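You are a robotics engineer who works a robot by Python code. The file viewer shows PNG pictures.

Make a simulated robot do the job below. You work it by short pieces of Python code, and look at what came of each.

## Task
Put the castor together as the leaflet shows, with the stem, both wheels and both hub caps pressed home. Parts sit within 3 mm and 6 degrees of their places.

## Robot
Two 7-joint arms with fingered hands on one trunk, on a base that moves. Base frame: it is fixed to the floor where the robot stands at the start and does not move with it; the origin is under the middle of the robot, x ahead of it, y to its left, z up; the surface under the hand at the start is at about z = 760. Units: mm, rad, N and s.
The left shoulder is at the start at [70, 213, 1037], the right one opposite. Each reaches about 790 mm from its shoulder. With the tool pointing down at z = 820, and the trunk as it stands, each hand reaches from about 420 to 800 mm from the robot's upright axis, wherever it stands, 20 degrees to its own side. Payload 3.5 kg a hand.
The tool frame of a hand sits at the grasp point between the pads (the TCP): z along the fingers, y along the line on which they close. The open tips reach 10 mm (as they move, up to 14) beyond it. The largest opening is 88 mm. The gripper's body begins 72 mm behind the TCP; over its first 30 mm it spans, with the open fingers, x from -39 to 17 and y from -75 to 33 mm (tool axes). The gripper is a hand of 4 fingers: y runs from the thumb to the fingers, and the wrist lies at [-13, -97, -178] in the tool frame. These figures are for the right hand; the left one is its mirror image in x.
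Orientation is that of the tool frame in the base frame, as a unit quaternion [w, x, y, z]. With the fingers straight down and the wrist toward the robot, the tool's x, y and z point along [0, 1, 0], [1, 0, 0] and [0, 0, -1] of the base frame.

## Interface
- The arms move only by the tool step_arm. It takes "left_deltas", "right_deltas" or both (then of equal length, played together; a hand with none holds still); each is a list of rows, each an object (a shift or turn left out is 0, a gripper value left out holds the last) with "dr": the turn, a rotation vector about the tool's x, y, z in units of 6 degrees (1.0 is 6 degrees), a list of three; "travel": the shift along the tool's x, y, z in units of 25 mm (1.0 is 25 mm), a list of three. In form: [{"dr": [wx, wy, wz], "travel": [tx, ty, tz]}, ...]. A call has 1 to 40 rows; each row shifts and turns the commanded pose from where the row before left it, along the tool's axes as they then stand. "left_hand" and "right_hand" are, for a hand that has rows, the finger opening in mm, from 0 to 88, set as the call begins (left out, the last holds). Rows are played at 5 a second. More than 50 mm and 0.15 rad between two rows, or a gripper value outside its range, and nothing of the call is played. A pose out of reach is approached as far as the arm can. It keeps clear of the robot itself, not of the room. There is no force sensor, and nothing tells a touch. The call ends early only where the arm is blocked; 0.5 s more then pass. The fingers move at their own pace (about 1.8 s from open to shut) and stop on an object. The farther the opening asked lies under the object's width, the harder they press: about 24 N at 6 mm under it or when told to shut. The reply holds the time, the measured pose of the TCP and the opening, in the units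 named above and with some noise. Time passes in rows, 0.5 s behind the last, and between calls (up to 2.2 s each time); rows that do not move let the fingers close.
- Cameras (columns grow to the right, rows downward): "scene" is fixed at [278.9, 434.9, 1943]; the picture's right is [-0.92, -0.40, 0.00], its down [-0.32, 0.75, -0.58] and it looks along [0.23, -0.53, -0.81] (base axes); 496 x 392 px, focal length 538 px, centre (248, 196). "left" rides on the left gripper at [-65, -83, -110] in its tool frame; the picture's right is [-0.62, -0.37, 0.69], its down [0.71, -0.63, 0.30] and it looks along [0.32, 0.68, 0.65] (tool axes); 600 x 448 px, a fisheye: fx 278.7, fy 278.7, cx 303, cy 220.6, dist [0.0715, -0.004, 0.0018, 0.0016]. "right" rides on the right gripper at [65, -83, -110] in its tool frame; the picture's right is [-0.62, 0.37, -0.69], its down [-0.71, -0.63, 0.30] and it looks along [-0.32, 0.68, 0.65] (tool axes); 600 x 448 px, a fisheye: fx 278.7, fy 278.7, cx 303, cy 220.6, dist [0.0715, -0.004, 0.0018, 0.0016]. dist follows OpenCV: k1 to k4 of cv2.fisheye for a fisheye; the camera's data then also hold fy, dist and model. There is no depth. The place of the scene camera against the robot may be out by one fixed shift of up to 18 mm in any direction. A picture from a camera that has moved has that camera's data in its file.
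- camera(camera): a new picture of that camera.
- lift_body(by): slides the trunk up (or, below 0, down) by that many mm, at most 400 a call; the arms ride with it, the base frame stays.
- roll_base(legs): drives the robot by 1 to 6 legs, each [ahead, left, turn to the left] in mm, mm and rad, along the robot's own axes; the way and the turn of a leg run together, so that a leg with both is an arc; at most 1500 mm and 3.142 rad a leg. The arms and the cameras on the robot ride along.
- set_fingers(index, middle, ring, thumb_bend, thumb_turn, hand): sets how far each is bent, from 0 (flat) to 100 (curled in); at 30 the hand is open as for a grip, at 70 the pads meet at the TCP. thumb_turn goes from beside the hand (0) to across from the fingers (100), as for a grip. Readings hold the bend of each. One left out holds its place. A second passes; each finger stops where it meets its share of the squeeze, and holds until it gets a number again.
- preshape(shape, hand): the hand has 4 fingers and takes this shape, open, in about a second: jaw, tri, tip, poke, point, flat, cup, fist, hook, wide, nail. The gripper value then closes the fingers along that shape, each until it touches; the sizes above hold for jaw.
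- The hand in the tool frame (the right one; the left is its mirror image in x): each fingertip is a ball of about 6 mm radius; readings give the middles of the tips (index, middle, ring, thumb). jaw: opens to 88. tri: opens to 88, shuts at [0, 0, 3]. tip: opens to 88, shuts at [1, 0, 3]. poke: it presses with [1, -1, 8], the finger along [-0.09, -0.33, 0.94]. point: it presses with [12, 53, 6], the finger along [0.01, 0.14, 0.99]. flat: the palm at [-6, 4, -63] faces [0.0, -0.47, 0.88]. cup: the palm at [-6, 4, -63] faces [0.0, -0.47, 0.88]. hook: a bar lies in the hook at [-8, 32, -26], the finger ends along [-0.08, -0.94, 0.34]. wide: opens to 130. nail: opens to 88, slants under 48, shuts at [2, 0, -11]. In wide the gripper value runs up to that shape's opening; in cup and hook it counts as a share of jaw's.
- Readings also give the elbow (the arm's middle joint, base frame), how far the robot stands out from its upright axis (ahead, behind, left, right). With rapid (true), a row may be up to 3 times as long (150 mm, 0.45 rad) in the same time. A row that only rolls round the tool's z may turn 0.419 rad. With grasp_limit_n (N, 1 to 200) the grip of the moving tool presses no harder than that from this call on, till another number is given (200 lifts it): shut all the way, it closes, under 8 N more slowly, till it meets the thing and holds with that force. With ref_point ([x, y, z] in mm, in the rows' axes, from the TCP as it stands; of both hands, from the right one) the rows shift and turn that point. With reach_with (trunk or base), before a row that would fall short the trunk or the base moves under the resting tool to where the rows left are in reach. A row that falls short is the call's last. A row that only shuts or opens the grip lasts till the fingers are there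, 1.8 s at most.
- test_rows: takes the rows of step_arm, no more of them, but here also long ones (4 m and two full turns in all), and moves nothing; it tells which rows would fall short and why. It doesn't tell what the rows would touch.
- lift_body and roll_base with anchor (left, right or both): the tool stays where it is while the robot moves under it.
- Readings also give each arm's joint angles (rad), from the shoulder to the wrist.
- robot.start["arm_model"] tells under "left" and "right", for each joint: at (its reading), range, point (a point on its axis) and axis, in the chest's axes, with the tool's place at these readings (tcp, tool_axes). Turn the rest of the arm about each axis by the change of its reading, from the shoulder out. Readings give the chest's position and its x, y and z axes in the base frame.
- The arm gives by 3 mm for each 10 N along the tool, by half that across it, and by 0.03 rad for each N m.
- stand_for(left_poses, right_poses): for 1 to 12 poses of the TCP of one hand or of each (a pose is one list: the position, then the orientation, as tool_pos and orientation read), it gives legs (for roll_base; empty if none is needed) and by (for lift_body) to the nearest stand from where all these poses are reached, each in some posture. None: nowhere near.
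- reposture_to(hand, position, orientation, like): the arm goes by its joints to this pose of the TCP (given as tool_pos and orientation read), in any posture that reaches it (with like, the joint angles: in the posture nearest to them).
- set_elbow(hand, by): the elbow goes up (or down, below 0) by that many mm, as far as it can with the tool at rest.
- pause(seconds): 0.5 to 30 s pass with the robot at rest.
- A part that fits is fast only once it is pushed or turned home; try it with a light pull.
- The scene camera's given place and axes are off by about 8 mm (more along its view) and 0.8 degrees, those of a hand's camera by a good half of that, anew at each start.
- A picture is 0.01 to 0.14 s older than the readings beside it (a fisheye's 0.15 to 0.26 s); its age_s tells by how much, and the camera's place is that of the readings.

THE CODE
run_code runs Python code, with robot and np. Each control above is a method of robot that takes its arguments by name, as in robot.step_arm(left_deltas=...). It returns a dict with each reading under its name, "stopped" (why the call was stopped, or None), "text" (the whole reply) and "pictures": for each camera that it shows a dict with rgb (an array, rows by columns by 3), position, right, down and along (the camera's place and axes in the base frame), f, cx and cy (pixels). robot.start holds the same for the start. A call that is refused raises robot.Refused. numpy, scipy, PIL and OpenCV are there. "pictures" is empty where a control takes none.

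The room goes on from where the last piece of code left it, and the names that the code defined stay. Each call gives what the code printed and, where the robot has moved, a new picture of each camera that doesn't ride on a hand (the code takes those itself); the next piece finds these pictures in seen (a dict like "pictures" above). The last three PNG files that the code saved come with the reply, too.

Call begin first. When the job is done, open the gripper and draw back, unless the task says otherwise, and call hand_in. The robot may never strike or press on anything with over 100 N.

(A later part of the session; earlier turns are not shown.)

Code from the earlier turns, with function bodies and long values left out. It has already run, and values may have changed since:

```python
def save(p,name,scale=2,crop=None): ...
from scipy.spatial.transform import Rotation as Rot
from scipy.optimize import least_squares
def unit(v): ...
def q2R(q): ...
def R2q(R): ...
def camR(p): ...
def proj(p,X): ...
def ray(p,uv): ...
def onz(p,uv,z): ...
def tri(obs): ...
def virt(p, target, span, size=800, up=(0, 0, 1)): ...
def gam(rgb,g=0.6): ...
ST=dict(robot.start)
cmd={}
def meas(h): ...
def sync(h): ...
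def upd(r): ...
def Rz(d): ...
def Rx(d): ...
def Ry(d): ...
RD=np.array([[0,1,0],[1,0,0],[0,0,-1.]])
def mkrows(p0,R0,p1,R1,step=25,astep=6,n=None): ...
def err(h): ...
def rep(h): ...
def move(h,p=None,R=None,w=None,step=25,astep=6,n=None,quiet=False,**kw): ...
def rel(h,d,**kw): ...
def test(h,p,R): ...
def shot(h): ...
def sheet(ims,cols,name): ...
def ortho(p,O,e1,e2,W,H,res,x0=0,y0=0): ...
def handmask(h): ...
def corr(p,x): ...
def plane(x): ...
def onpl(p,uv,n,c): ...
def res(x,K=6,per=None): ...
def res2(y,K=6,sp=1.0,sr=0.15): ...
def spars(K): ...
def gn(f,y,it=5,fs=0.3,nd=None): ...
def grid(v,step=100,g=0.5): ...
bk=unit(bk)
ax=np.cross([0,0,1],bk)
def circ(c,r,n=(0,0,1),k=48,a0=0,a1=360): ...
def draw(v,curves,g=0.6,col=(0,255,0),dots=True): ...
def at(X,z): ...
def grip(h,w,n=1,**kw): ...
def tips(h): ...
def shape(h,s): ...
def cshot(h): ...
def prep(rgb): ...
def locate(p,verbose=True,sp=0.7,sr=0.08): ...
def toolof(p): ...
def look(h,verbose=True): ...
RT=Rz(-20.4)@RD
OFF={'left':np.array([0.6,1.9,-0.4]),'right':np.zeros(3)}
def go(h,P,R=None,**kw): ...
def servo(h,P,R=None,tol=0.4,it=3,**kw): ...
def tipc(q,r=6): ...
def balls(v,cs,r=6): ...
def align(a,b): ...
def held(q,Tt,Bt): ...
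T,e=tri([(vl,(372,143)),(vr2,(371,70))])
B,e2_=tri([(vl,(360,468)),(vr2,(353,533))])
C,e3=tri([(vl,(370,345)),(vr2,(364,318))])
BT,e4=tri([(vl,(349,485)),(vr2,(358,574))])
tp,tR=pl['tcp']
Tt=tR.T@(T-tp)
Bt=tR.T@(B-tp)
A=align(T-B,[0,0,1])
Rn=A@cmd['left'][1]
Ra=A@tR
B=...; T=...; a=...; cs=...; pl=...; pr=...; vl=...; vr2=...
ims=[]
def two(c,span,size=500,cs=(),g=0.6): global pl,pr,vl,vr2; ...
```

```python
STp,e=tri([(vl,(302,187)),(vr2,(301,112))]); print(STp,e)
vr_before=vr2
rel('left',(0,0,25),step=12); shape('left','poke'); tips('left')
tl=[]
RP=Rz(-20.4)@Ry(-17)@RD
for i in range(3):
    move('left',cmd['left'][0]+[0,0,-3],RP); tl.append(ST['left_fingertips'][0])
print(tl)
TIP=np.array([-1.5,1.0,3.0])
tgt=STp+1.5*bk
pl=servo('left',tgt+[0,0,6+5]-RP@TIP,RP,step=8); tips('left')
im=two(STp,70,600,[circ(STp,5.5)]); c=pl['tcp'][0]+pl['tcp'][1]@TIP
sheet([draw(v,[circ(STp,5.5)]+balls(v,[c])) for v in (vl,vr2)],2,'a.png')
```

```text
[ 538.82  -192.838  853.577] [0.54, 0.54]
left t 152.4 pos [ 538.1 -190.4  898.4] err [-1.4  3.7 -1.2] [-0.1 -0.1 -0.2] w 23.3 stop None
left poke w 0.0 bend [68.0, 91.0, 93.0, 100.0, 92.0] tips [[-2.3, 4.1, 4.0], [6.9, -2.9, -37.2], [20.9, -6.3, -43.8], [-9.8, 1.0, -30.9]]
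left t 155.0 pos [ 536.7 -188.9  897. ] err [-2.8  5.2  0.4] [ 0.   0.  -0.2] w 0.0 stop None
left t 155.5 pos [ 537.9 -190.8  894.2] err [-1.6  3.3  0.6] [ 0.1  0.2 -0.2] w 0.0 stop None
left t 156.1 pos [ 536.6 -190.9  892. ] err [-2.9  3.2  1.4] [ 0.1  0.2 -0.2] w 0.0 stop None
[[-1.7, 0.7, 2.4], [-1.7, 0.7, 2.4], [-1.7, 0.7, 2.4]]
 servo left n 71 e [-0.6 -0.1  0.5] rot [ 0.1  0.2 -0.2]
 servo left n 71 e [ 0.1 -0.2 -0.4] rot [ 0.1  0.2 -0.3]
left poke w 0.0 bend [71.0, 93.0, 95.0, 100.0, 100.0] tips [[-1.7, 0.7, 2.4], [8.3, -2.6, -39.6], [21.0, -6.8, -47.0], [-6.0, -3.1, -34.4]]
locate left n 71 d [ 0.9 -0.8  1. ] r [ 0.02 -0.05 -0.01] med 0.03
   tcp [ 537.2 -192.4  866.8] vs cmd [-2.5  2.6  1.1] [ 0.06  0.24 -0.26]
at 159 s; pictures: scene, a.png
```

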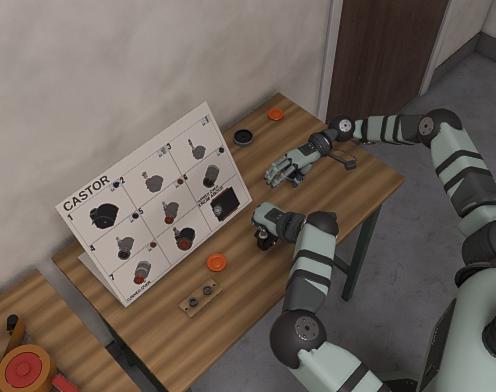

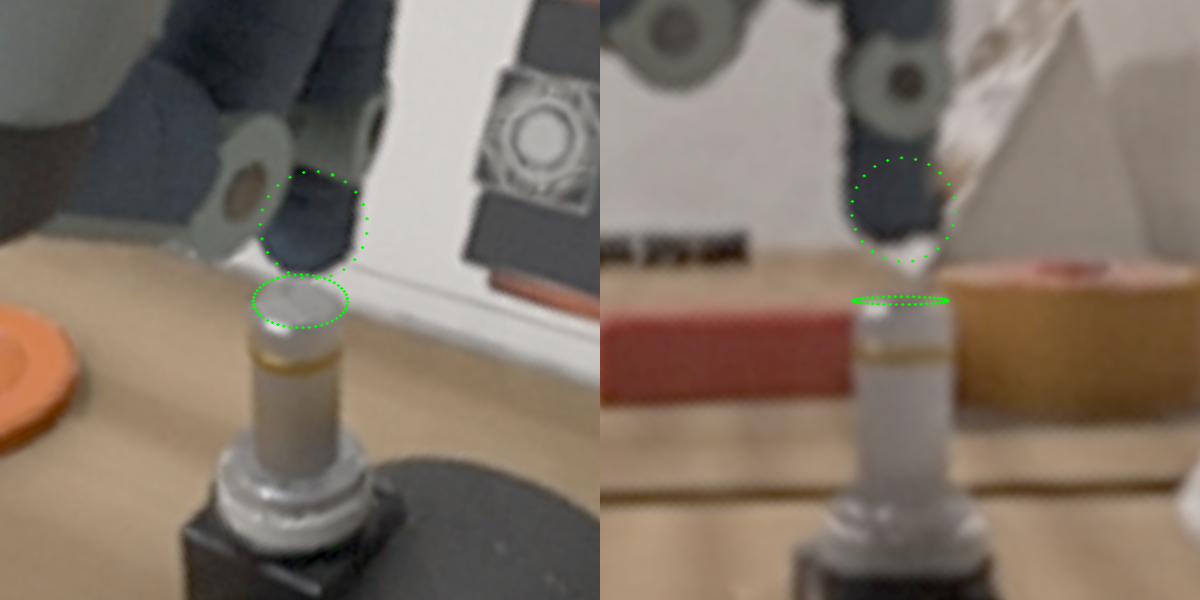

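```python
ims=[]
rel('left',0.7*ax+0.7*bk,step=2)
for dz in [-6,-3,-3]:
    rel('left',(0,0,dz),step=1.5); upd(robot.pause(seconds=0.5)); tips('left')
    ims.append(two(at(STp,835),80,560,[circ(STp,5.5),circ(BT,10)]))
sheet(ims,3,'a.png')
```

```text
left t 159.3 pos [ 537.3 -192.9  866.4] err [-2.9  2.9  0.6] [ 0.1  0.2 -0.2] w 0.0 stop None
left t 160.3 pos [ 538.4 -192.6  860.6] err [-1.8  3.2  0.8] [ 0.2  0.2 -0.2] w 0.0 stop None
left poke w 0.0 bend [71.0, 93.0, 95.0, 100.0, 100.0] tips [[-1.7, 0.7, 2.4], [8.3, -2.6, -39.6], [21.0, -6.8, -47.0], [-6.0, -3.1, -34.4]]
locate left n 71 d [ 0.5 -0.2  0.3] r [ 0.02 -0.01 -0.03] med 0.03
   tcp [ 538.5 -193.2  861.1] vs cmd [-1.7  2.6  1.4] [ 0.06  0.22 -0.23]
left t 161.7 pos [ 539.3 -193.3  858.7] err [-0.9  2.5  1.9] [-0.1 -0.  -0.2] w 0.0 stop None
left poke w 0.0 bend [71.0, 93.0, 95.0, 100.0, 100.0] tips [[-1.7, 0.7, 2.4], [8.3, -2.6, -39.6], [21.0, -6.8, -47.0], [-6.0, -3.1, -34.4]]
locate left n 71 d [ 1.3 -0.1  1.2] r [ 0.05 -0.03 -0.04] med 0.04
   tcp [ 538.6 -193.8  859.2] vs cmd [-1.6  2.1  2.4] [-0.06  0.07 -0.21]
left t 162.9 pos [ 536.9 -190.8  860. ] err [-3.3  5.   6.2] [-0.2 -0.2 -0. ] w 0.0 stop None
left poke w 0.0 bend [70.0, 93.0, 95.0, 100.0, 100.0] tips [[-2.0, 0.7, 2.5], [8.3, -2.6, -39.6], [21.0, -6.8, -47.0], [-6.0, -3.1, -34.4]]
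locate left n 73 d [ 1.6 -0.7  1.5] r [ 0.05 -0.06 -0.04] med 0.04
   tcp [ 537.8 -193.1  859.3] vs cmd [-2.4  2.7  5.5] [-0.23 -0.19 -0.1 ]
at 163 s; pictures: scene, a.png
```

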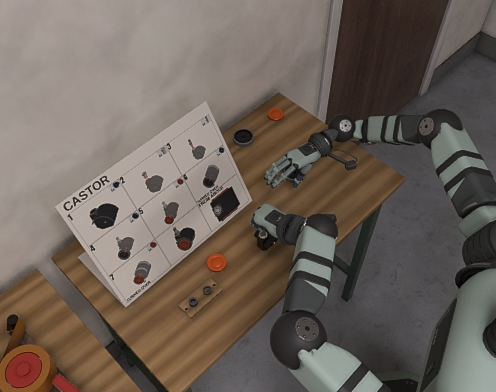

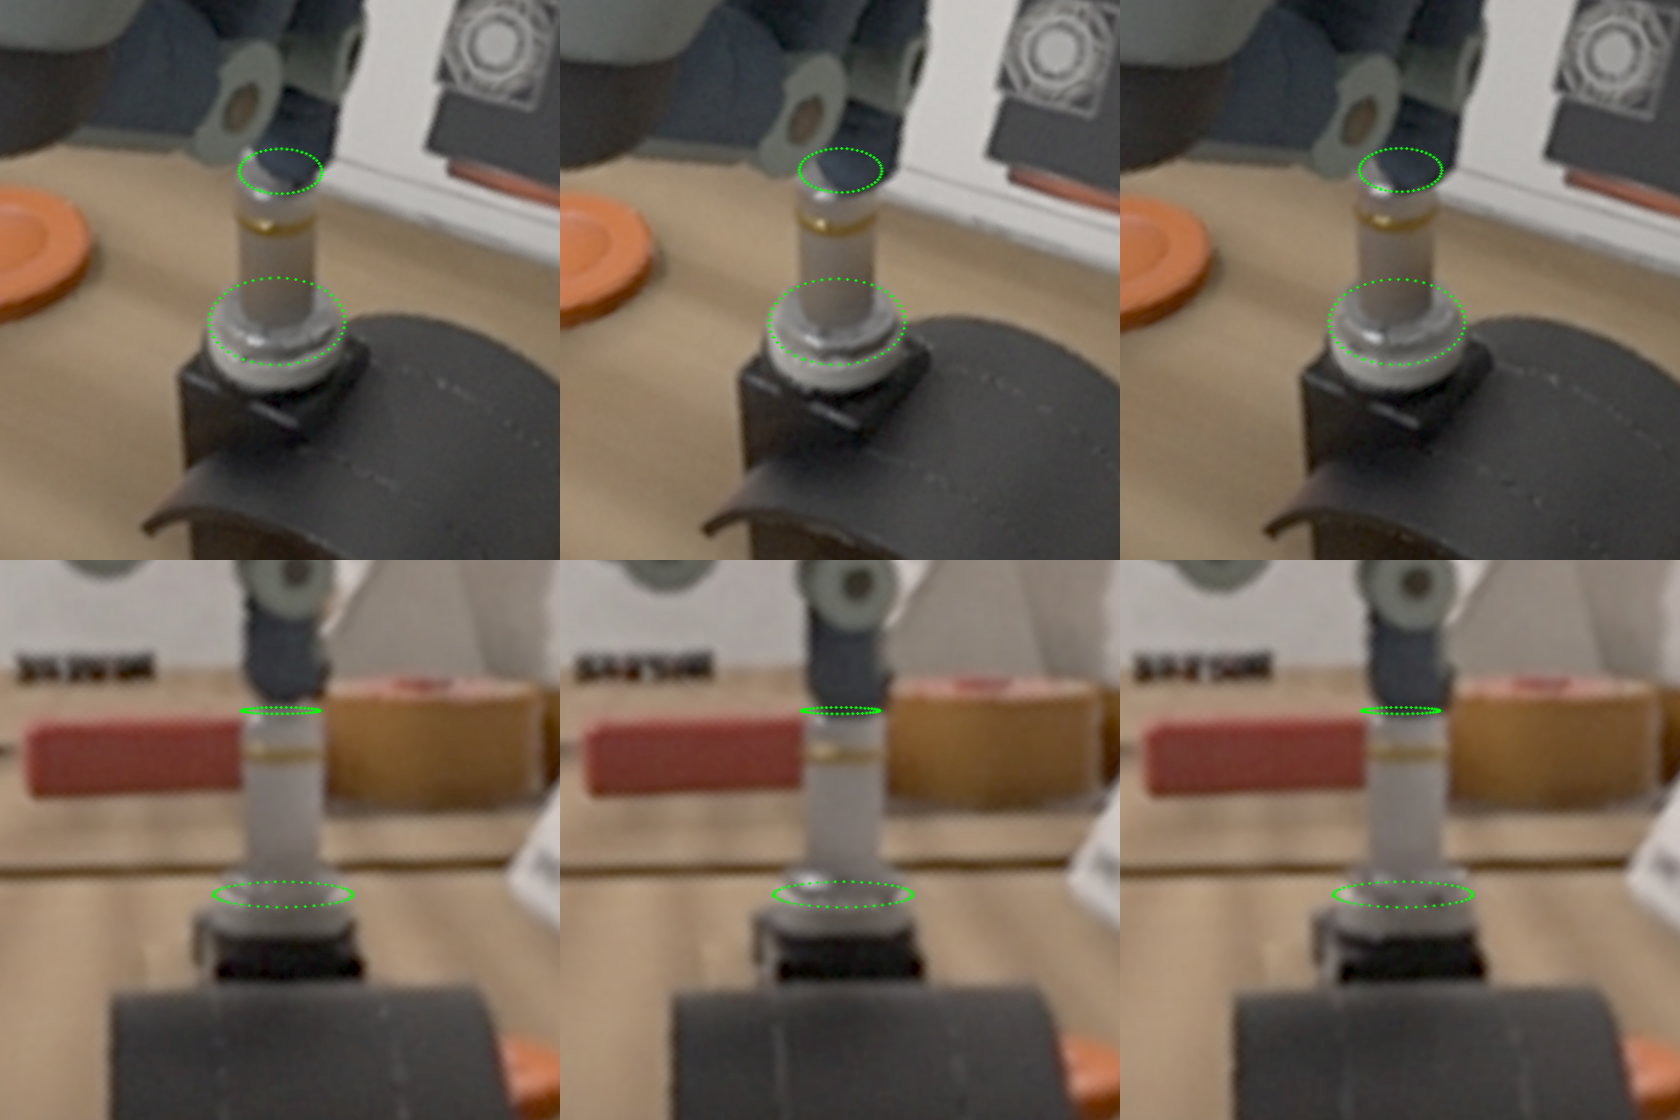

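```python
ims=[]
for dz in [-3,-3]:
    rel('left',(0,0,dz),step=1.5); upd(robot.pause(seconds=0.5)); tips('left')
    ims.append(two(at(STp,835),80,560,[circ(STp,5.5),circ(BT,10)]))
    if np.linalg.norm((pl['tcp'][0]-cmd['left'][0]-OFF['left'])[:2])>3: break
sheet(ims,3,'a.png')
```

```text
left t 164.1 pos [ 538.4 -193.6  859.4] err [-1.8  2.2  8.6] [-0.4 -0.4 -0.2] w 0.0 stop None
left poke w 0.0 bend [71.0, 93.0, 95.0, 100.0, 100.0] tips [[-2.0, 0.7, 2.5], [8.3, -2.6, -39.6], [21.0, -6.8, -47.0], [-6.0, -3.1, -34.4]]
locate left n 71 d [ 0.6 -0.2  0.3] r [-0.    0.01 -0.  ] med 0.03
   tcp [ 537.8 -193.3  859.6] vs cmd [-2.4  2.5  8.9] [-0.42 -0.4  -0.07]
left t 165.2 pos [ 538.8 -192.   859. ] err [-1.4  3.8 11.2] [-0.4 -0.5 -0.2] w 0.0 stop None
left poke w 0.0 bend [71.0, 93.0, 95.0, 100.0, 100.0] tips [[-2.0, -0.8, 1.8], [8.3, -2.6, -39.6], [21.0, -6.8, -47.0], [-4.6, -3.0, -33.5]]
locate left n 72 d [0.4 0.3 0.9] r [ 0.06 -0.01  0.04] med 0.04
   tcp [ 538.9 -193.5  858.8] vs cmd [-1.3  2.4 11. ] [-0.49 -0.53 -0.01]
at 166 s; pictures: scene, a.png
```

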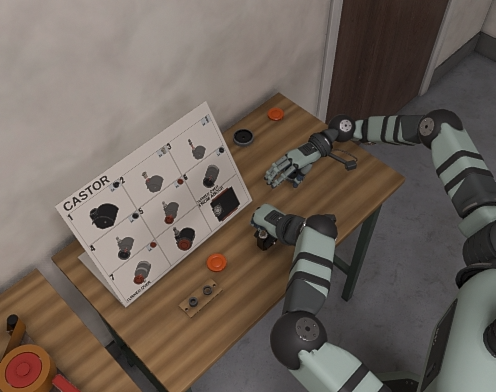

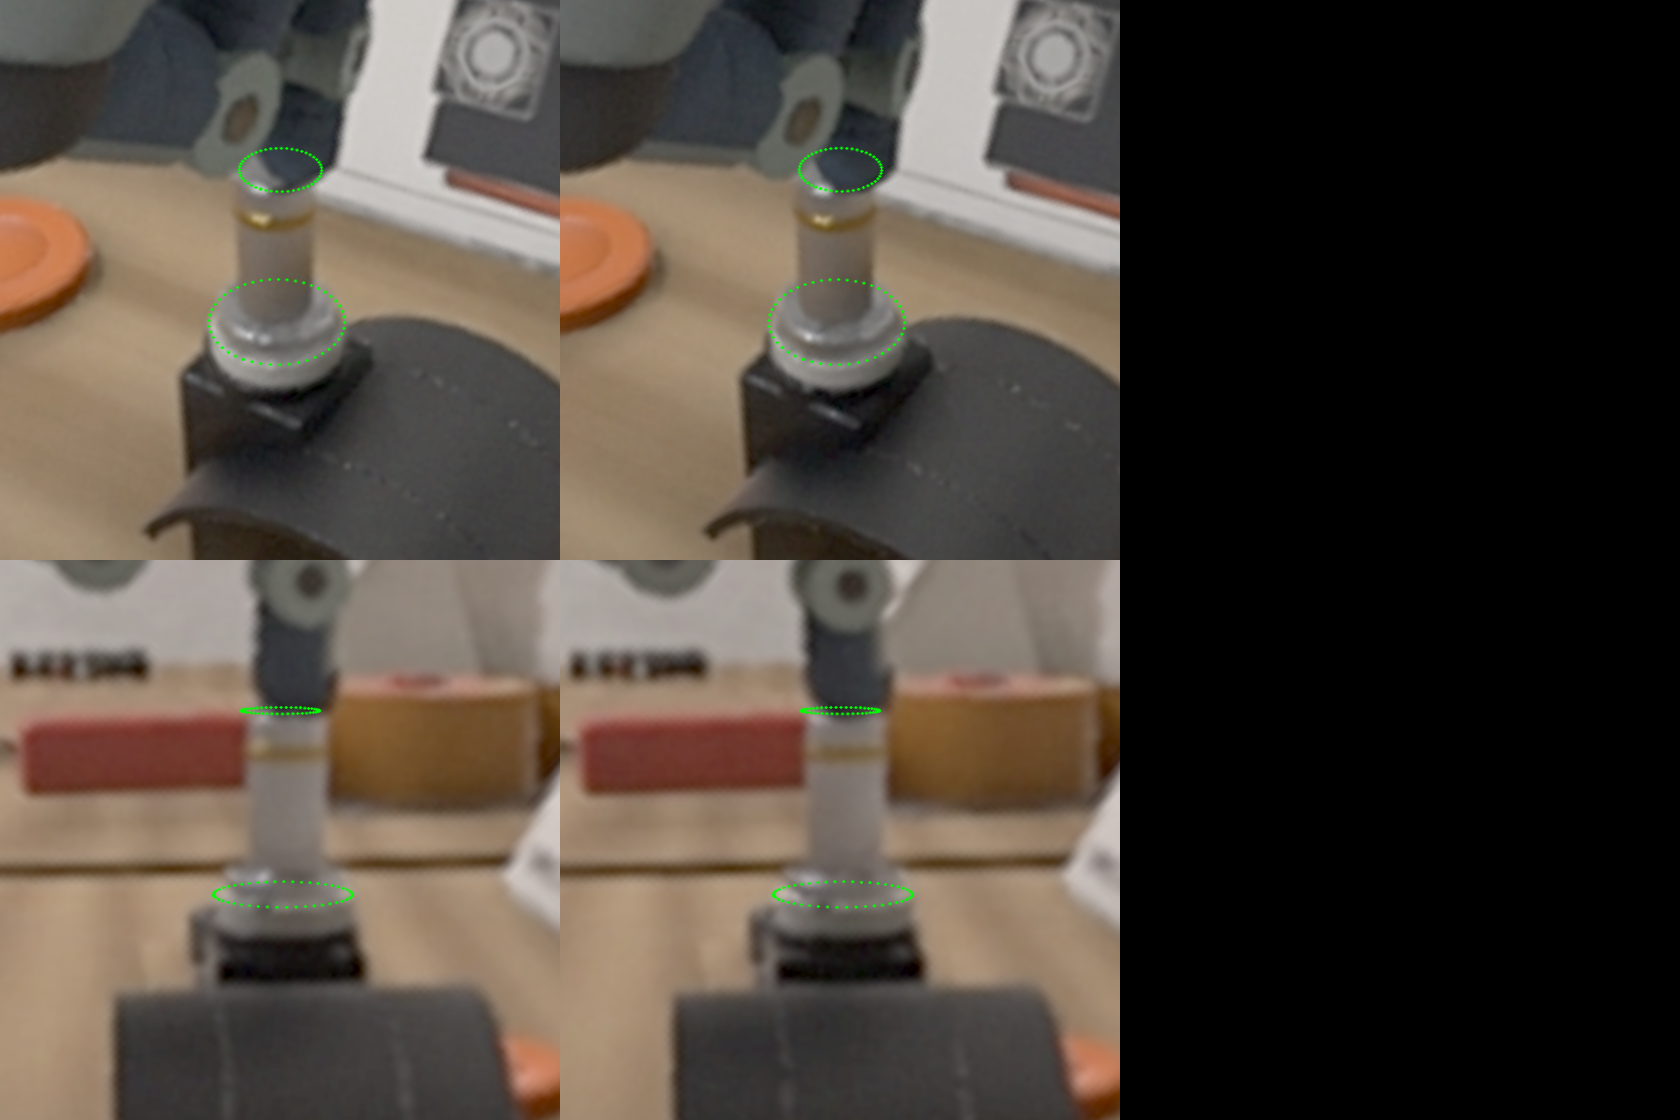

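```python
rel('left',(0,0,14),step=2); rel('left',(0,0,35),step=10)
shape('left','tri'); move('left',None,RT); grip('left',28,4)
im0=two(at(STp,835),80,560,[circ(STp,5.5),circ(BT,10)])
pl=servo('left',at(STp+0.5*ax,845),RT,step=8)
grip('left',13,4); grip('left',4,4,grasp_limit_n=10); tips('left')
im1=two(at(STp,825),100,560,[circ(STp,5.5),circ(BT,10)])
rel('left',(0,0,6),step=2); upd(robot.pause(seconds=0.5)); tips('left')
im2=two(at(STp,825),100,560,[circ(STp,5.5),circ(BT,10)])
sheet([im0,im1,im2],3,'a.png')
```

```text
left t 167.6 pos [ 539.1 -193.3  863.5] err [-1.1  2.5  1.7] [ 0.   0.  -0.2] w 0.0 stop None
left t 168.9 pos [ 537.8 -192.   899.9] err [-2.4  3.8  3.1] [ 0.1  0.2 -0.2] w 0.0 stop None
left t 171.1 pos [ 539.7 -193.5  898.2] err [-0.5  2.3  1.4] [ 0.1 -0.2  0.2] w 83.5 stop None
locate left n 71 d [ 0.5 -1.2  1.4] r [-0.09 -0.01  0.03] med 0.04
   tcp [ 538.3 -193.9  898. ] vs cmd [-1.9  2.   1.3] [ 0.08 -0.15  0.1 ]
 servo left n 75 e [ 1.  -0.7 -0.6] rot [ 0.1 -0.1  0.1]
 servo left n 76 e [0.1 0.2 1. ] rot [ 0.1 -0.1  0.1]
 servo left n 76 e [-0.2  0.3 -0.1] rot [ 0.1 -0.1  0.1]
left tri w 7.3 bend [69.0, 68.0, 100.0, 67.0, 100.0] tips [[-7.4, 8.2, 2.8], [7.2, 7.7, 3.5], [20.7, -5.2, -51.5], [-1.5, -7.6, 1.9]]
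locate left n 77 d [-0.8 -0.1  0.3] r [-0.06  0.02  0.07] med 0.02
   tcp [ 539.2 -192.7  844.7] vs cmd [-1.7  2.4  1.3] [ 0.12 -0.09  0.11]
left t 181.9 pos [ 540.7 -191.5  849.8] err [-0.2  3.6  0.4] [ 0.1 -0.2  0.2] w 7.2 stop None
left tri w 5.9 bend [69.0, 68.0, 100.0, 67.0, 100.0] tips [[-7.4, 8.2, 2.8], [7.2, 7.7, 3.5], [21.0, -2.2, -55.4], [-1.5, -7.6, 1.9]]
locate left n 82 d [ 0.5 -0.6  1.6] r [ 0.01 -0.02 -0.05] med 0.03
   tcp [ 539.9 -192.   850. ] vs cmd [-1.   3.2  0.6] [ 0.11 -0.12  0.13]
at 183 s; pictures: scene, a.png
```

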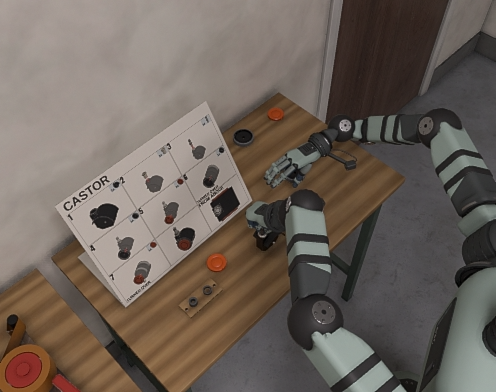

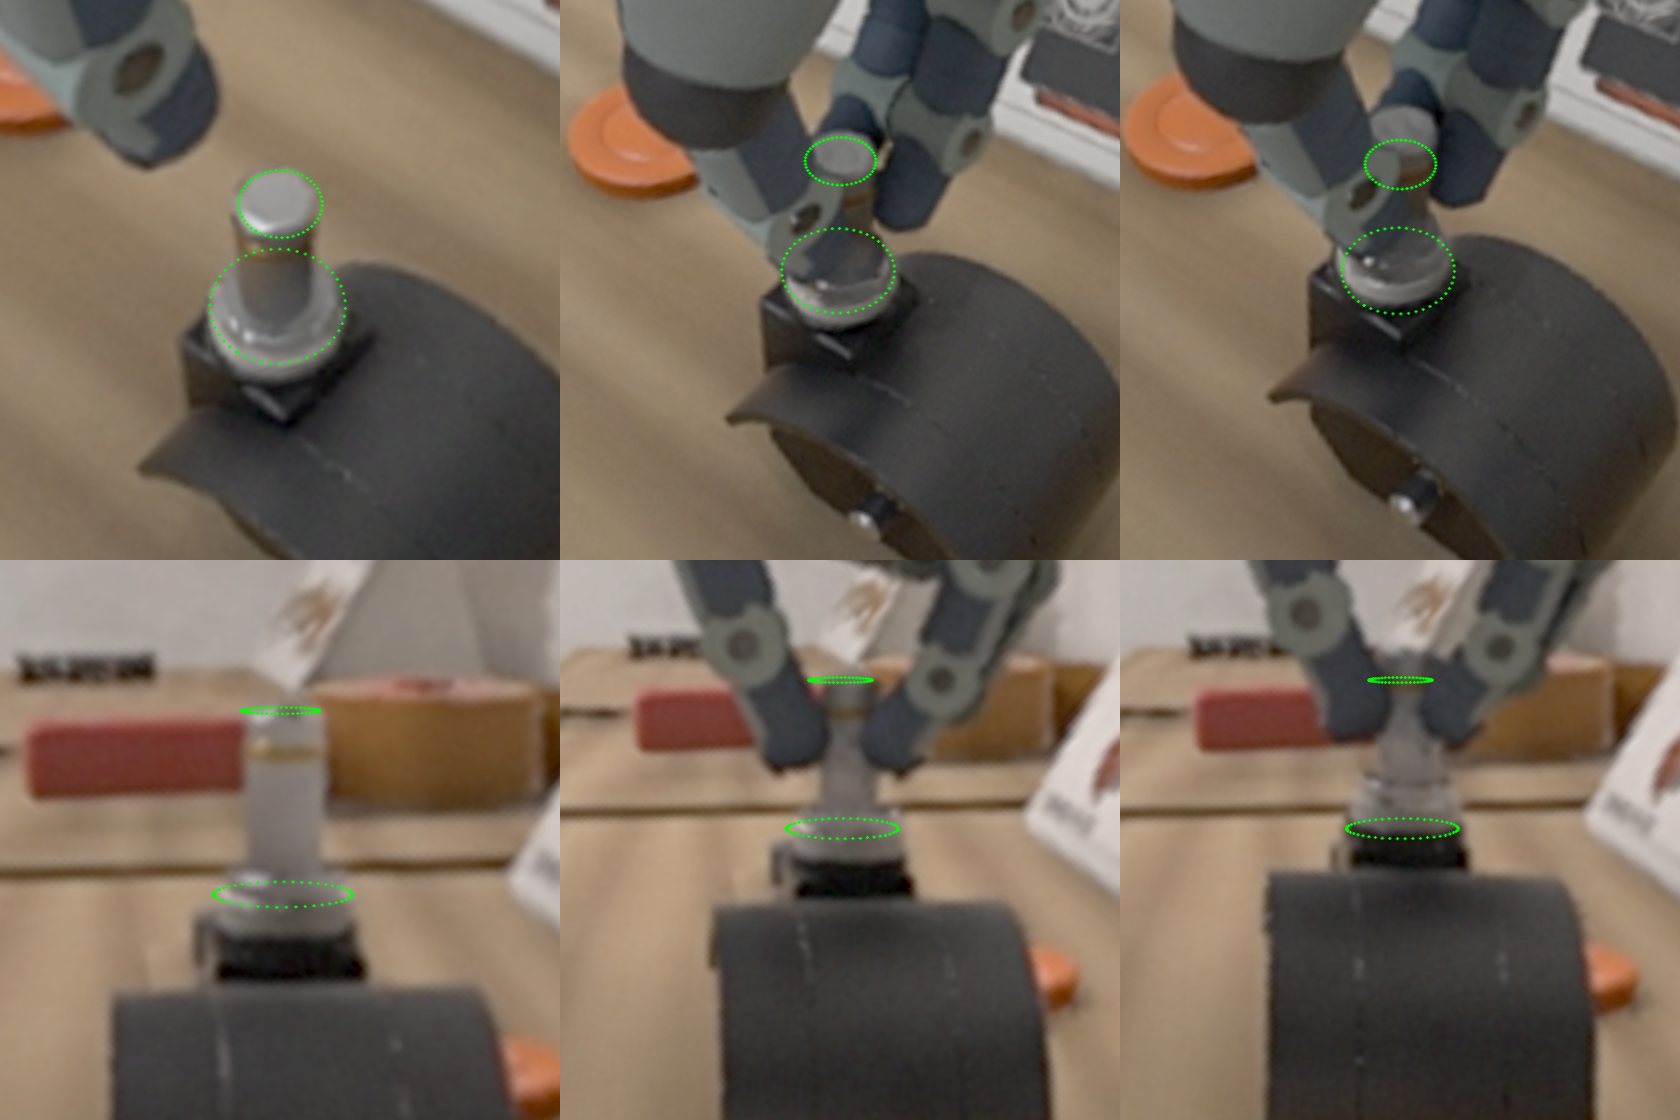

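```python
def Rt(yaw,pitch=0,roll=0): # yaw in base, pitch>0: fingers point forward, roll>0: hand leans to its right (z points left-down)
    return Rz(yaw)@Ry(-pitch)@Rx(roll)@RD
print(Rt(0,0,30)[:,2])
def testseq(h,seq):
    p,R=cmd[h]; rows=[]; marks=[]
    for P,Rr in seq:
        rows+=mkrows(p,R,np.array(P,float),Rr,50,8.5); p,R=np.array(P,float),Rr; marks.append(len(rows))
    if len(rows)>40:
        p,R=cmd[h]; rows=[]; marks=[]
        for P,Rr in seq:
            rows+=mkrows(p,R,np.array(P,float),Rr,120,22); p,R=np.array(P,float),Rr; marks.append(len(rows))
    t=robot.test_rows(**{h+'_deltas':rows})['text']; print(marks,t.split('\n')[0][:400]); return t.startswith('every')
P=cmd['left'][0]
for y in [-70,-90,-110]: testseq('left',[(P,Rt(y))])
for y in [0,15,30]: testseq('left',[(P,Rt(y))])
for yaw in [-20,-35]:
  for r0 in [-45,-55]:
    print(yaw,r0); testseq('left',[((525,-185,850),Rt(yaw,0,r0)),((525,-185,790),Rt(yaw,0,r0)),((540,-100,850),Rt(yaw,0,r0)),((590,-50,850),Rt(-40,0,r0+90)),((590,-50,787),Rt(-40,0,r0+90))])
```

```text
[ 0.     0.5   -0.866]
[6] every row is in reach
[9] every row is in reach
[11] left hand would fall short: row 11 (row 11: joint 2 at its end (1 is at the shoulder); short by 1.0 mm and 0.14 rad; no clear posture reaches the last pose from here; it does with the base 100.0 mm ahead and 0.0 to the left; it does with the tool turned by [-0.175, -0.489, 0.0] rad about the base axes; with reach_with the robot looks for a place from which the rows are in reach)
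[3] left hand would fall short: row 2, 3 (row 2: joint 2 at its end (1 is at the shoulder); short by 1.0 mm and 0.105 rad; no clear posture reaches the last pose from here; it does with the base -71.0 mm ahead and -71.0 to the left; it does with the tool turned by [-0.192, -0.192, 0.0] rad about the base axes; with reach_with the robot looks for a place from which the rows are in reach)
[5] left hand would fall short: row 2, 3, 4, 5 (row 2: joint 2 at its end (1 is at the shoulder); short by 1.0 mm and 0.105 rad; no clear posture reaches the last pose from here; it does with the base 0.0 mm ahead and -100.0 to the left; it does with the tool turned by [-0.262, -0.454, 0.0] rad about the base axes; with reach_with the robot looks for a place from which the rows are in reach)
[6] left hand would fall short: row 2, 3, 4, 5, 6 (row 2: joint 2 at its end (1 is at the shoulder); short by 1.0 mm and 0.122 rad; no clear posture reaches the last pose from here; it does with the base 0.0 mm ahead and -100.0 to the left; it does with the tool turned by [-0.454, -0.262, 0.0] rad about the base axes; with reach_with the robot looks for a place from which the rows are in reach)
-20 -45
[6, 8, 11, 22, 24] every row is in reach
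-20 -55
[7, 9, 12, 23, 25] every row is in reach
-35 -45
[6, 8, 11, 22, 24] every row is in reach
-35 -55
[7, 9, 12, 23, 25] every row is in reach
at 183 s; pictures: scene
```

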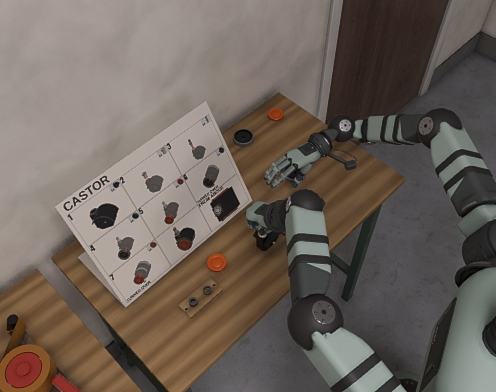

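```python
rel('left',(0,0,2),step=2)
move('left',None,Rt(-90),astep=3); upd(robot.pause(seconds=0.5)); tips('left')
im=two(at(STp,805),130,600,g=0.5); save(im,'a.png',1)
```

```text
left t 183.4 pos [ 539.1 -190.7  851.8] err [-1.8  4.4  0.4] [ 0.1 -0.2  0.2] w 5.4 stop None
left t 189.5 pos [ 538.6 -191.1  851.7] err [-2.3  4.   0.3] [0.1 0.1 0.1] w 5.6 stop None
left tri w 5.6 bend [69.0, 68.0, 100.0, 67.0, 100.0] tips [[-6.8, 8.4, 2.8], [7.8, 8.5, 3.1], [21.0, -2.2, -55.4], [-0.3, -7.6, 1.9]]
locate left n 23 d [ 0.6 -0.4  0.8] r [-0.03 -0.06 -0.01] med 0.03
   tcp [ 538.5 -192.3  852.7] vs cmd [-2.4  2.9  1.3] [0.1  0.25 0.04]
at 190 s; pictures: scene, a.png
```

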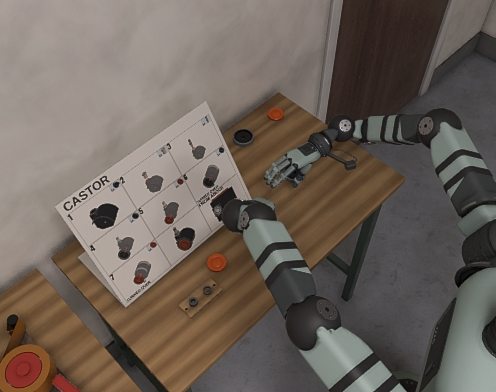

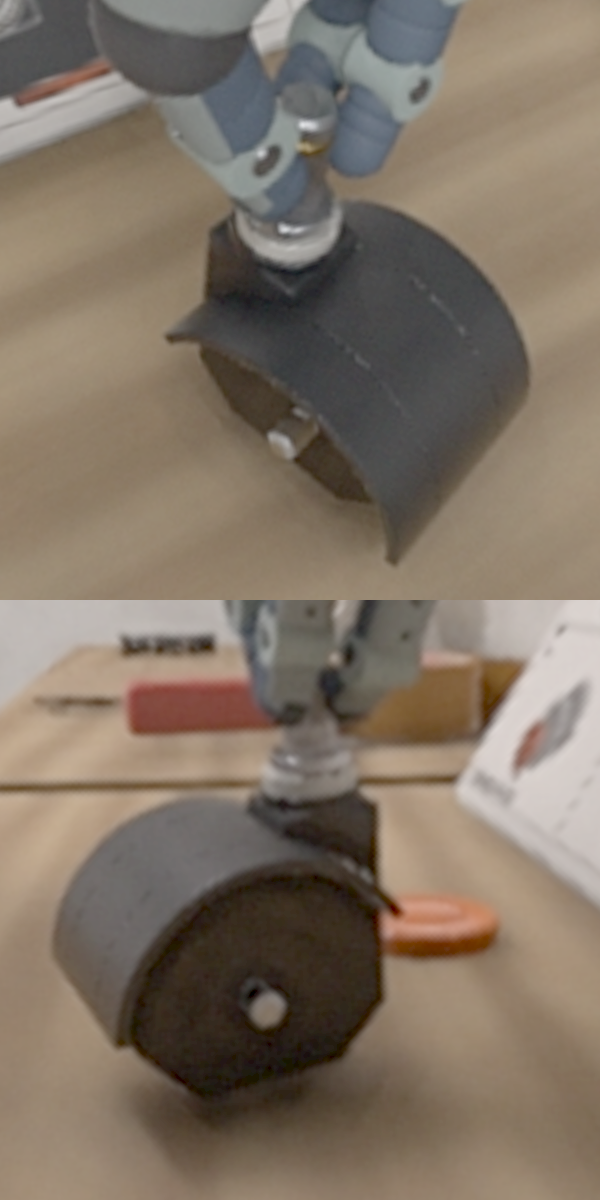

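```python
go('left',at(STp+0.5*ax,845.5),step=1.5); upd(robot.pause(seconds=0.5))
grip('left',30,4); rel('left',(0,0,40),step=10)
im=two(at(STp,805),130,600,g=0.5); save(im,'a.png',1)
for yaw in [0,-10]:
  for r0 in [-50]:
    print(yaw,r0); testseq('left',[((525,-185,900),Rt(-45,0,-20)),((525,-185,850),Rt(yaw,0,r0)),((525,-185,790),Rt(yaw,0,r0)),((540,-100,850),Rt(yaw,0,r0))])
```

```text
left t 191.3 pos [ 539.9 -192.1  846.1] err [-1.   3.   2.2] [0.1 0.1 0.1] w 5.7 stop None
left t 195.3 pos [ 539.3 -192.7  885.2] err [-1.6  2.4  1.3] [0.1 0.2 0.1] w 30.3 stop None
locate left n 30 d [ 0.5 -1.2 -1.2] r [ 0.03  0.02 -0.08] med 0.04
   tcp [ 538.1 -192.7  883.4] vs cmd [-2.8  2.4 -0.5] [0.16 0.23 0.08]
0 -50
[6, 13, 15, 18] every row is in reach
-10 -50
[6, 12, 14, 17] every row is in reach
at 195 s; pictures: scene, a.png
```

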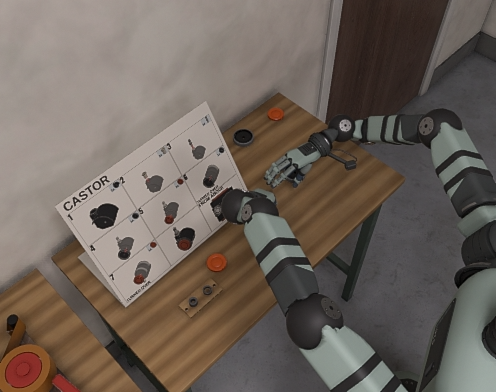

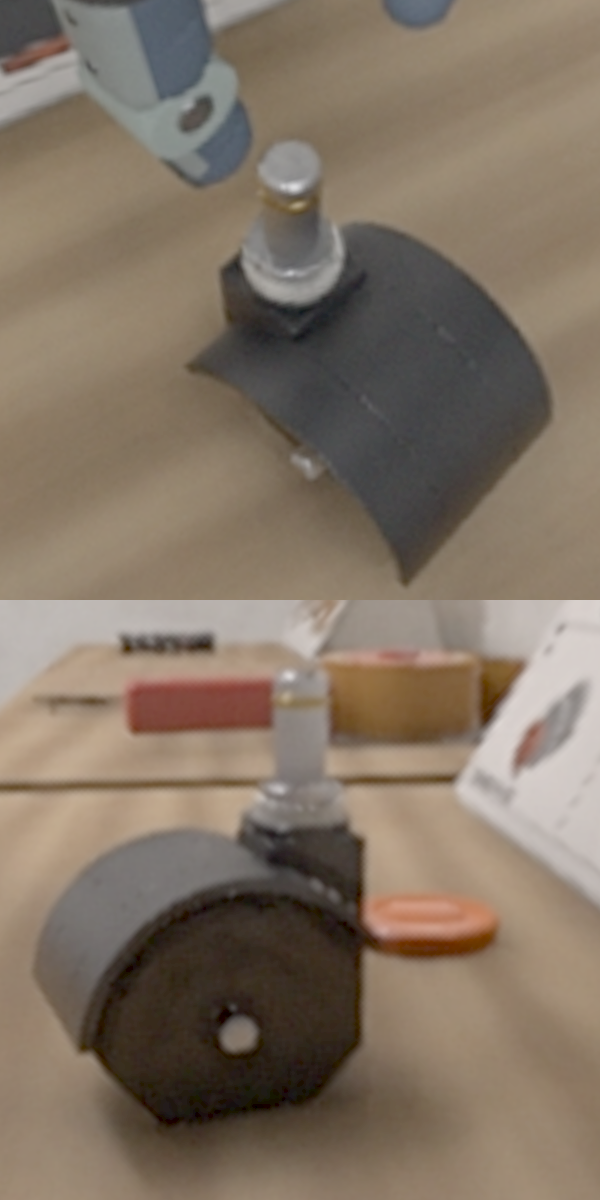

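```python
MP={'stem':(-20.9,0,71.0),'bush':(-20.9,0,44.4)}
for s,sg in (('+',1),('-',-1)):
    MP.update({'pin'+s:(0,19.5*sg,0),'hoodF'+s:(-28.5,24.9*sg,17),'hoodB'+s:(33.2,24.9*sg,3.6),'botF'+s:(-19,10.2*sg,-20.5),'botB'+s:(14.7,10.2*sg,-20.5),'chamF'+s:(-30.9,10.2*sg,-9.3),'topF'+s:(-30.8,10.2*sg,36.5),'topB'+s:(-10.3,10.2*sg,36.3)})
MP={k:np.array(v,float) for k,v in MP.items()}
def line(a,b,k=12): return np.linspace(np.array(a,float),np.array(b,float),k)
def arc(r,y,a0,a1,k=30): t=np.radians(np.linspace(a0,a1,k)); return np.stack([r*np.cos(t),y+0*t,r*np.sin(t)],1)
def wire(B,sides='+-'):
    cs=[circ(MP['stem'],5.5,k=16),circ(MP['bush'],10,k=24),line(MP['hoodB+'],MP['hoodB-'])]
    for s in sides:
        sg=1 if s=='+' else -1
        cs+=[arc(33.4,24.9*sg,6.2,149),circ(MP['pin'+s],3,(0,1,0),12)]
        ch=['topB','topF','chamF','botF','botB']
        cs+=[line(MP[a+s],MP[b+s]) for a,b in zip(ch,ch[1:])]
    return [B[0]+c@B[1].T for c in cs]
def fitbody(B0,obs,mode='free'):
    def mk(x):
        if mode=='flat': return B0[0]+[x[0],x[1],0],Rz(x[2])@B0[1]
        if mode=='yaw': return B0[0]+x[:3],Rz(x[3])@B0[1]
        return B0[0]+x[:3],Rot.from_rotvec(np.radians(x[3:6])).as_matrix()@B0[1]
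    def f(x):
        B=mk(x); o=[]
        for v,k,uv in obs:
            X=B[0]+B[1]@(MP[k] if isinstance(k,str) else np.array(k,float)); o.append((proj(v,X)-uv)*np.linalg.norm(X-v['position'])/v['f'])
        return np.concatenate(o)
    s=least_squares(f,np.zeros({'flat':3,'yaw':4,'free':6}[mode]),loss='soft_l1',f_scale=0.7); B=mk(s.x)
    print('body',B[0].round(1),'bx',B[1][:,0].round(3),'by',B[1][:,1].round(3),'bz',B[1][:,2].round(3),'res',np.linalg.norm(f(s.x).reshape(-1,2),axis=1).round(1)); return B
B0=(np.array([518,-192,782.5]),Rz(180))
BD=fitbody(B0,[(vl,'stem',(289,164)),(vl,'hoodF-',(187,368)),(vl,'hoodB-',(405,586)),(vr2,'stem',(301,72)),(vr2,'pin+',(238,434)),(vr2,'hoodB+',(82,449)),(vr2,'hoodF+',(380,343)),(vr2,'botB+',(163,524)),(vr2,'botF+',(317,503)),(vr2,'chamF+',(363,442)),(vr2,'topF+',(364,238))],'yaw')
sheet([draw(vl,wire(BD,'-'),0.5),draw(vr2,wire(BD,'+'),0.5)],2,'a.png'); upd(robot.pause(seconds=0.5));
```

```text
body [ 519.  -189.3  782.9] bx [-0.996  0.085  0.   ] by [-0.085 -0.996  0.   ] bz [0. 0. 1.] res [0.5 0.1 1.2 0.3 0.7 0.7 1.  0.5 2.  0.7 0.4]
at 196 s; pictures: scene, a.png
```

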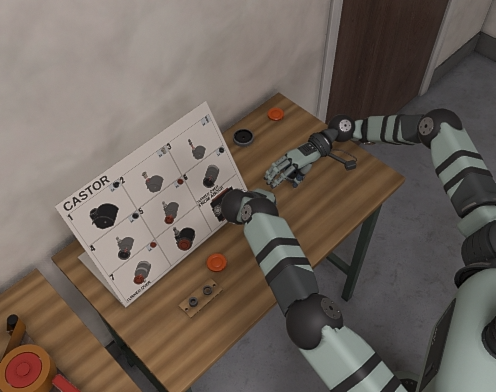

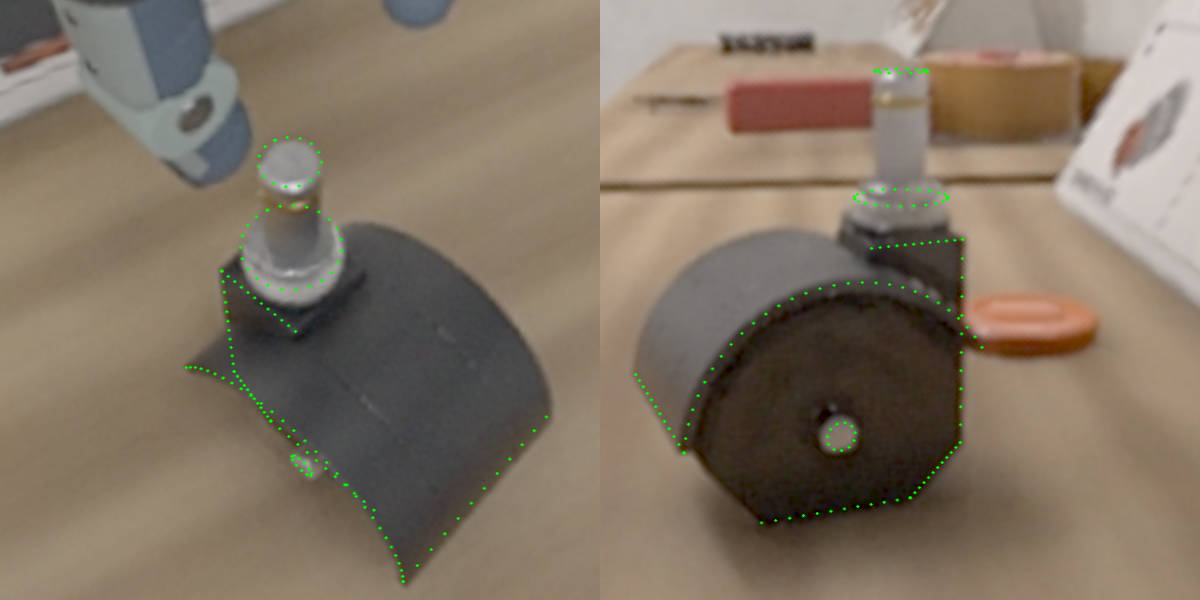

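```python
yawb=np.degrees(np.arctan2(-BD[1][1,0],-BD[1][0,0])); print(yawb)
RG=Rt(yawb,-6,-50)
G=BD[0]+BD[1]@np.array([0.4,0,7.3])-3*RG[:,2]
pre=G-60*RG[:,2]
testseq('left',[((525,-150,900),Rt(-45,0,-25)),(pre+[0,0,40],RG),(pre,RG),(G,RG)])
move('left',(525,-150,900),Rt(-45,0,-25),w=86)
move('left',pre+[0,0,40],RG)
pl=servo('left',pre,RG,it=2)
pl=servo('left',G-22*RG[:,2],RG,it=1,step=10); tips('left')
im=two(BD[0]+[0,0,20],150,650,g=0.5)
sheet([draw(v,balls(v,tipc(pl)),0.5) for v in (vl,vr2)],2,'a.png')
```

```text
-4.896351207598095
[7, 13, 14, 16] every row is in reach
left t 198.2 pos [ 521.8 -147.1  902.8] err [-3.2  2.9  2.8] [0.1 0.2 0.2] w 87.3 stop None
left t 201.1 pos [ 526.  -138.2  872.2] err [-0.9  3.4  1.7] [ 0.2 -0.2 -0.2] w 87.3 stop None
 servo left n 109 e [-1.6  1.  -1.1] rot [ 0.1 -0.3 -0.1]
 servo left n 109 e [ 0.7 -0.6  1.4] rot [ 0.1 -0.3 -0.1]
 servo left n 90 e [-0.2 -1.2  0. ] rot [ 0.1 -0.3 -0.1]
left tri w 87.3 bend [31.0, 31.0, 95.0, 33.0, 98.0] tips [[-7.0, 49.2, 3.2], [7.0, 49.2, 4.0], [20.6, -5.2, -46.9], [0.0, -47.9, 2.1]]
locate left n 90 d [-0.1 -1.5  0.3] r [-0.07 -0.11 -0.04] med 0.04
   tcp [ 521.7 -171.5  806.2] vs cmd [-2.8  1.5  1.6] [ 0.1  -0.29 -0.05]
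at 205 s; pictures: scene, a.png
```

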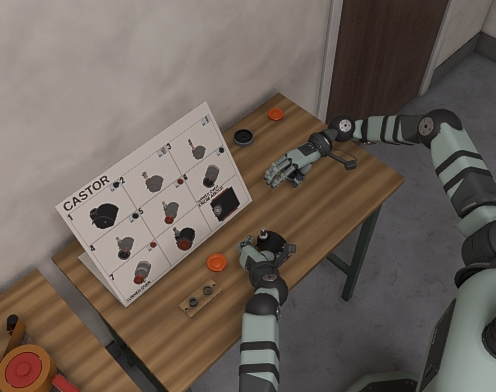

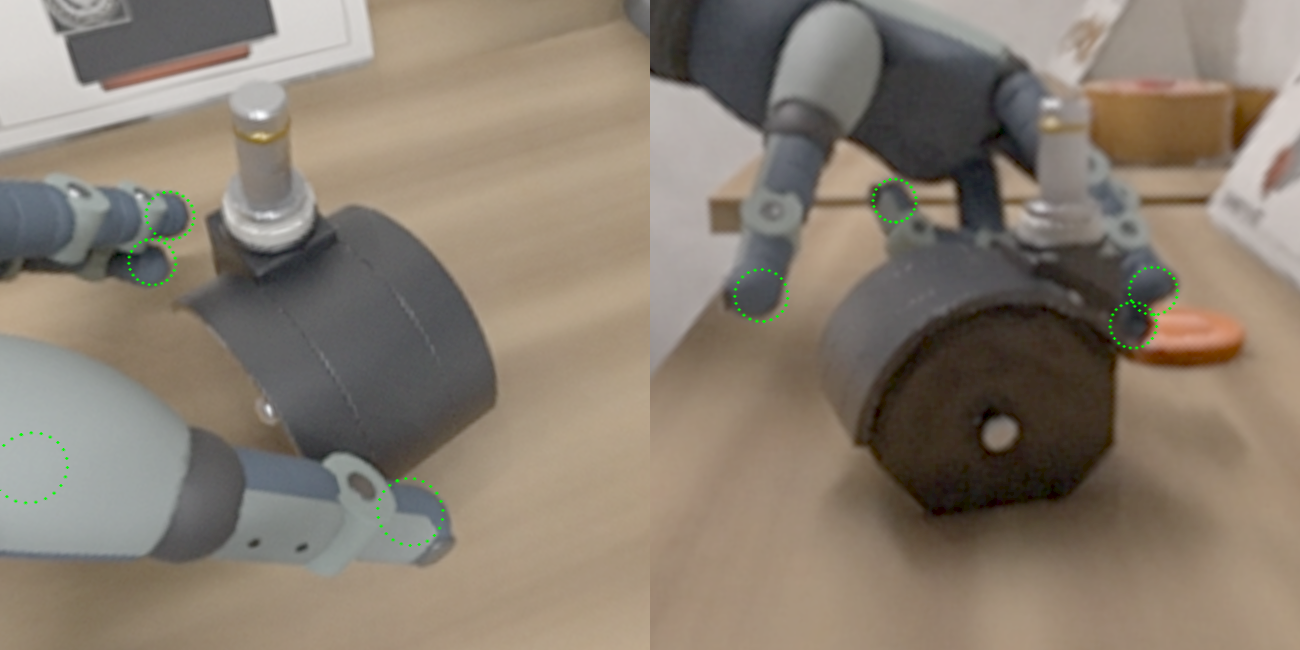

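```python
pl=servo('left',G,RG,it=2,step=6,tol=0.6)
grip('left',70,4); tips('left')
im=two(BD[0]+[0,0,20],130,600,g=0.5); ims=[draw(v,balls(v,tipc(pl)),0.5) for v in (vl,vr2)]
grip('left',56,5,grasp_limit_n=14); upd(robot.pause(seconds=1)); tips('left')
im=two(BD[0]+[0,0,20],130,600,g=0.5); ims+=[draw(vl,wire(BD,'-'),0.5),draw(vr2,wire(BD,'+'),0.5)]
sheet(ims,2,'a.png')
```

```text
servo left n 84 e [-0.2 -0.5 -0.7] rot [ 0.1 -0.3 -0.1]
 servo left n 84 e [ 0.5 -0.5  0.5] rot [ 0.1 -0.3 -0.1]
left tri w 72.4 bend [38.0, 38.0, 95.0, 37.0, 98.0] tips [[-6.7, 41.2, 3.1], [6.9, 41.2, 3.0], [21.1, -5.4, -46.0], [0.7, -43.5, 2.6]]
locate left n 84 d [-0.6 -1.1  1.3] r [-0.11 -0.1   0.04] med 0.04
   tcp [ 519.5 -187.5  792.5] vs cmd [-2.5  0.5  1.4] [ 0.09 -0.33 -0.06]
left tri w 61.0 bend [43.0, 42.0, 100.0, 42.0, 99.0] tips [[-7.8, 35.2, 4.3], [6.9, 36.4, 2.4], [20.1, -4.7, -55.7], [-1.6, -36.2, 3.8]]
locate left n 84 d [-0.7 -1.   1.4] r [-0.11 -0.1   0.04] med 0.04
   tcp [ 519.4 -187.4  792.7] vs cmd [-2.6  0.6  1.6] [ 0.09 -0.26 -0.07]
at 213 s; pictures: scene, a.png
```

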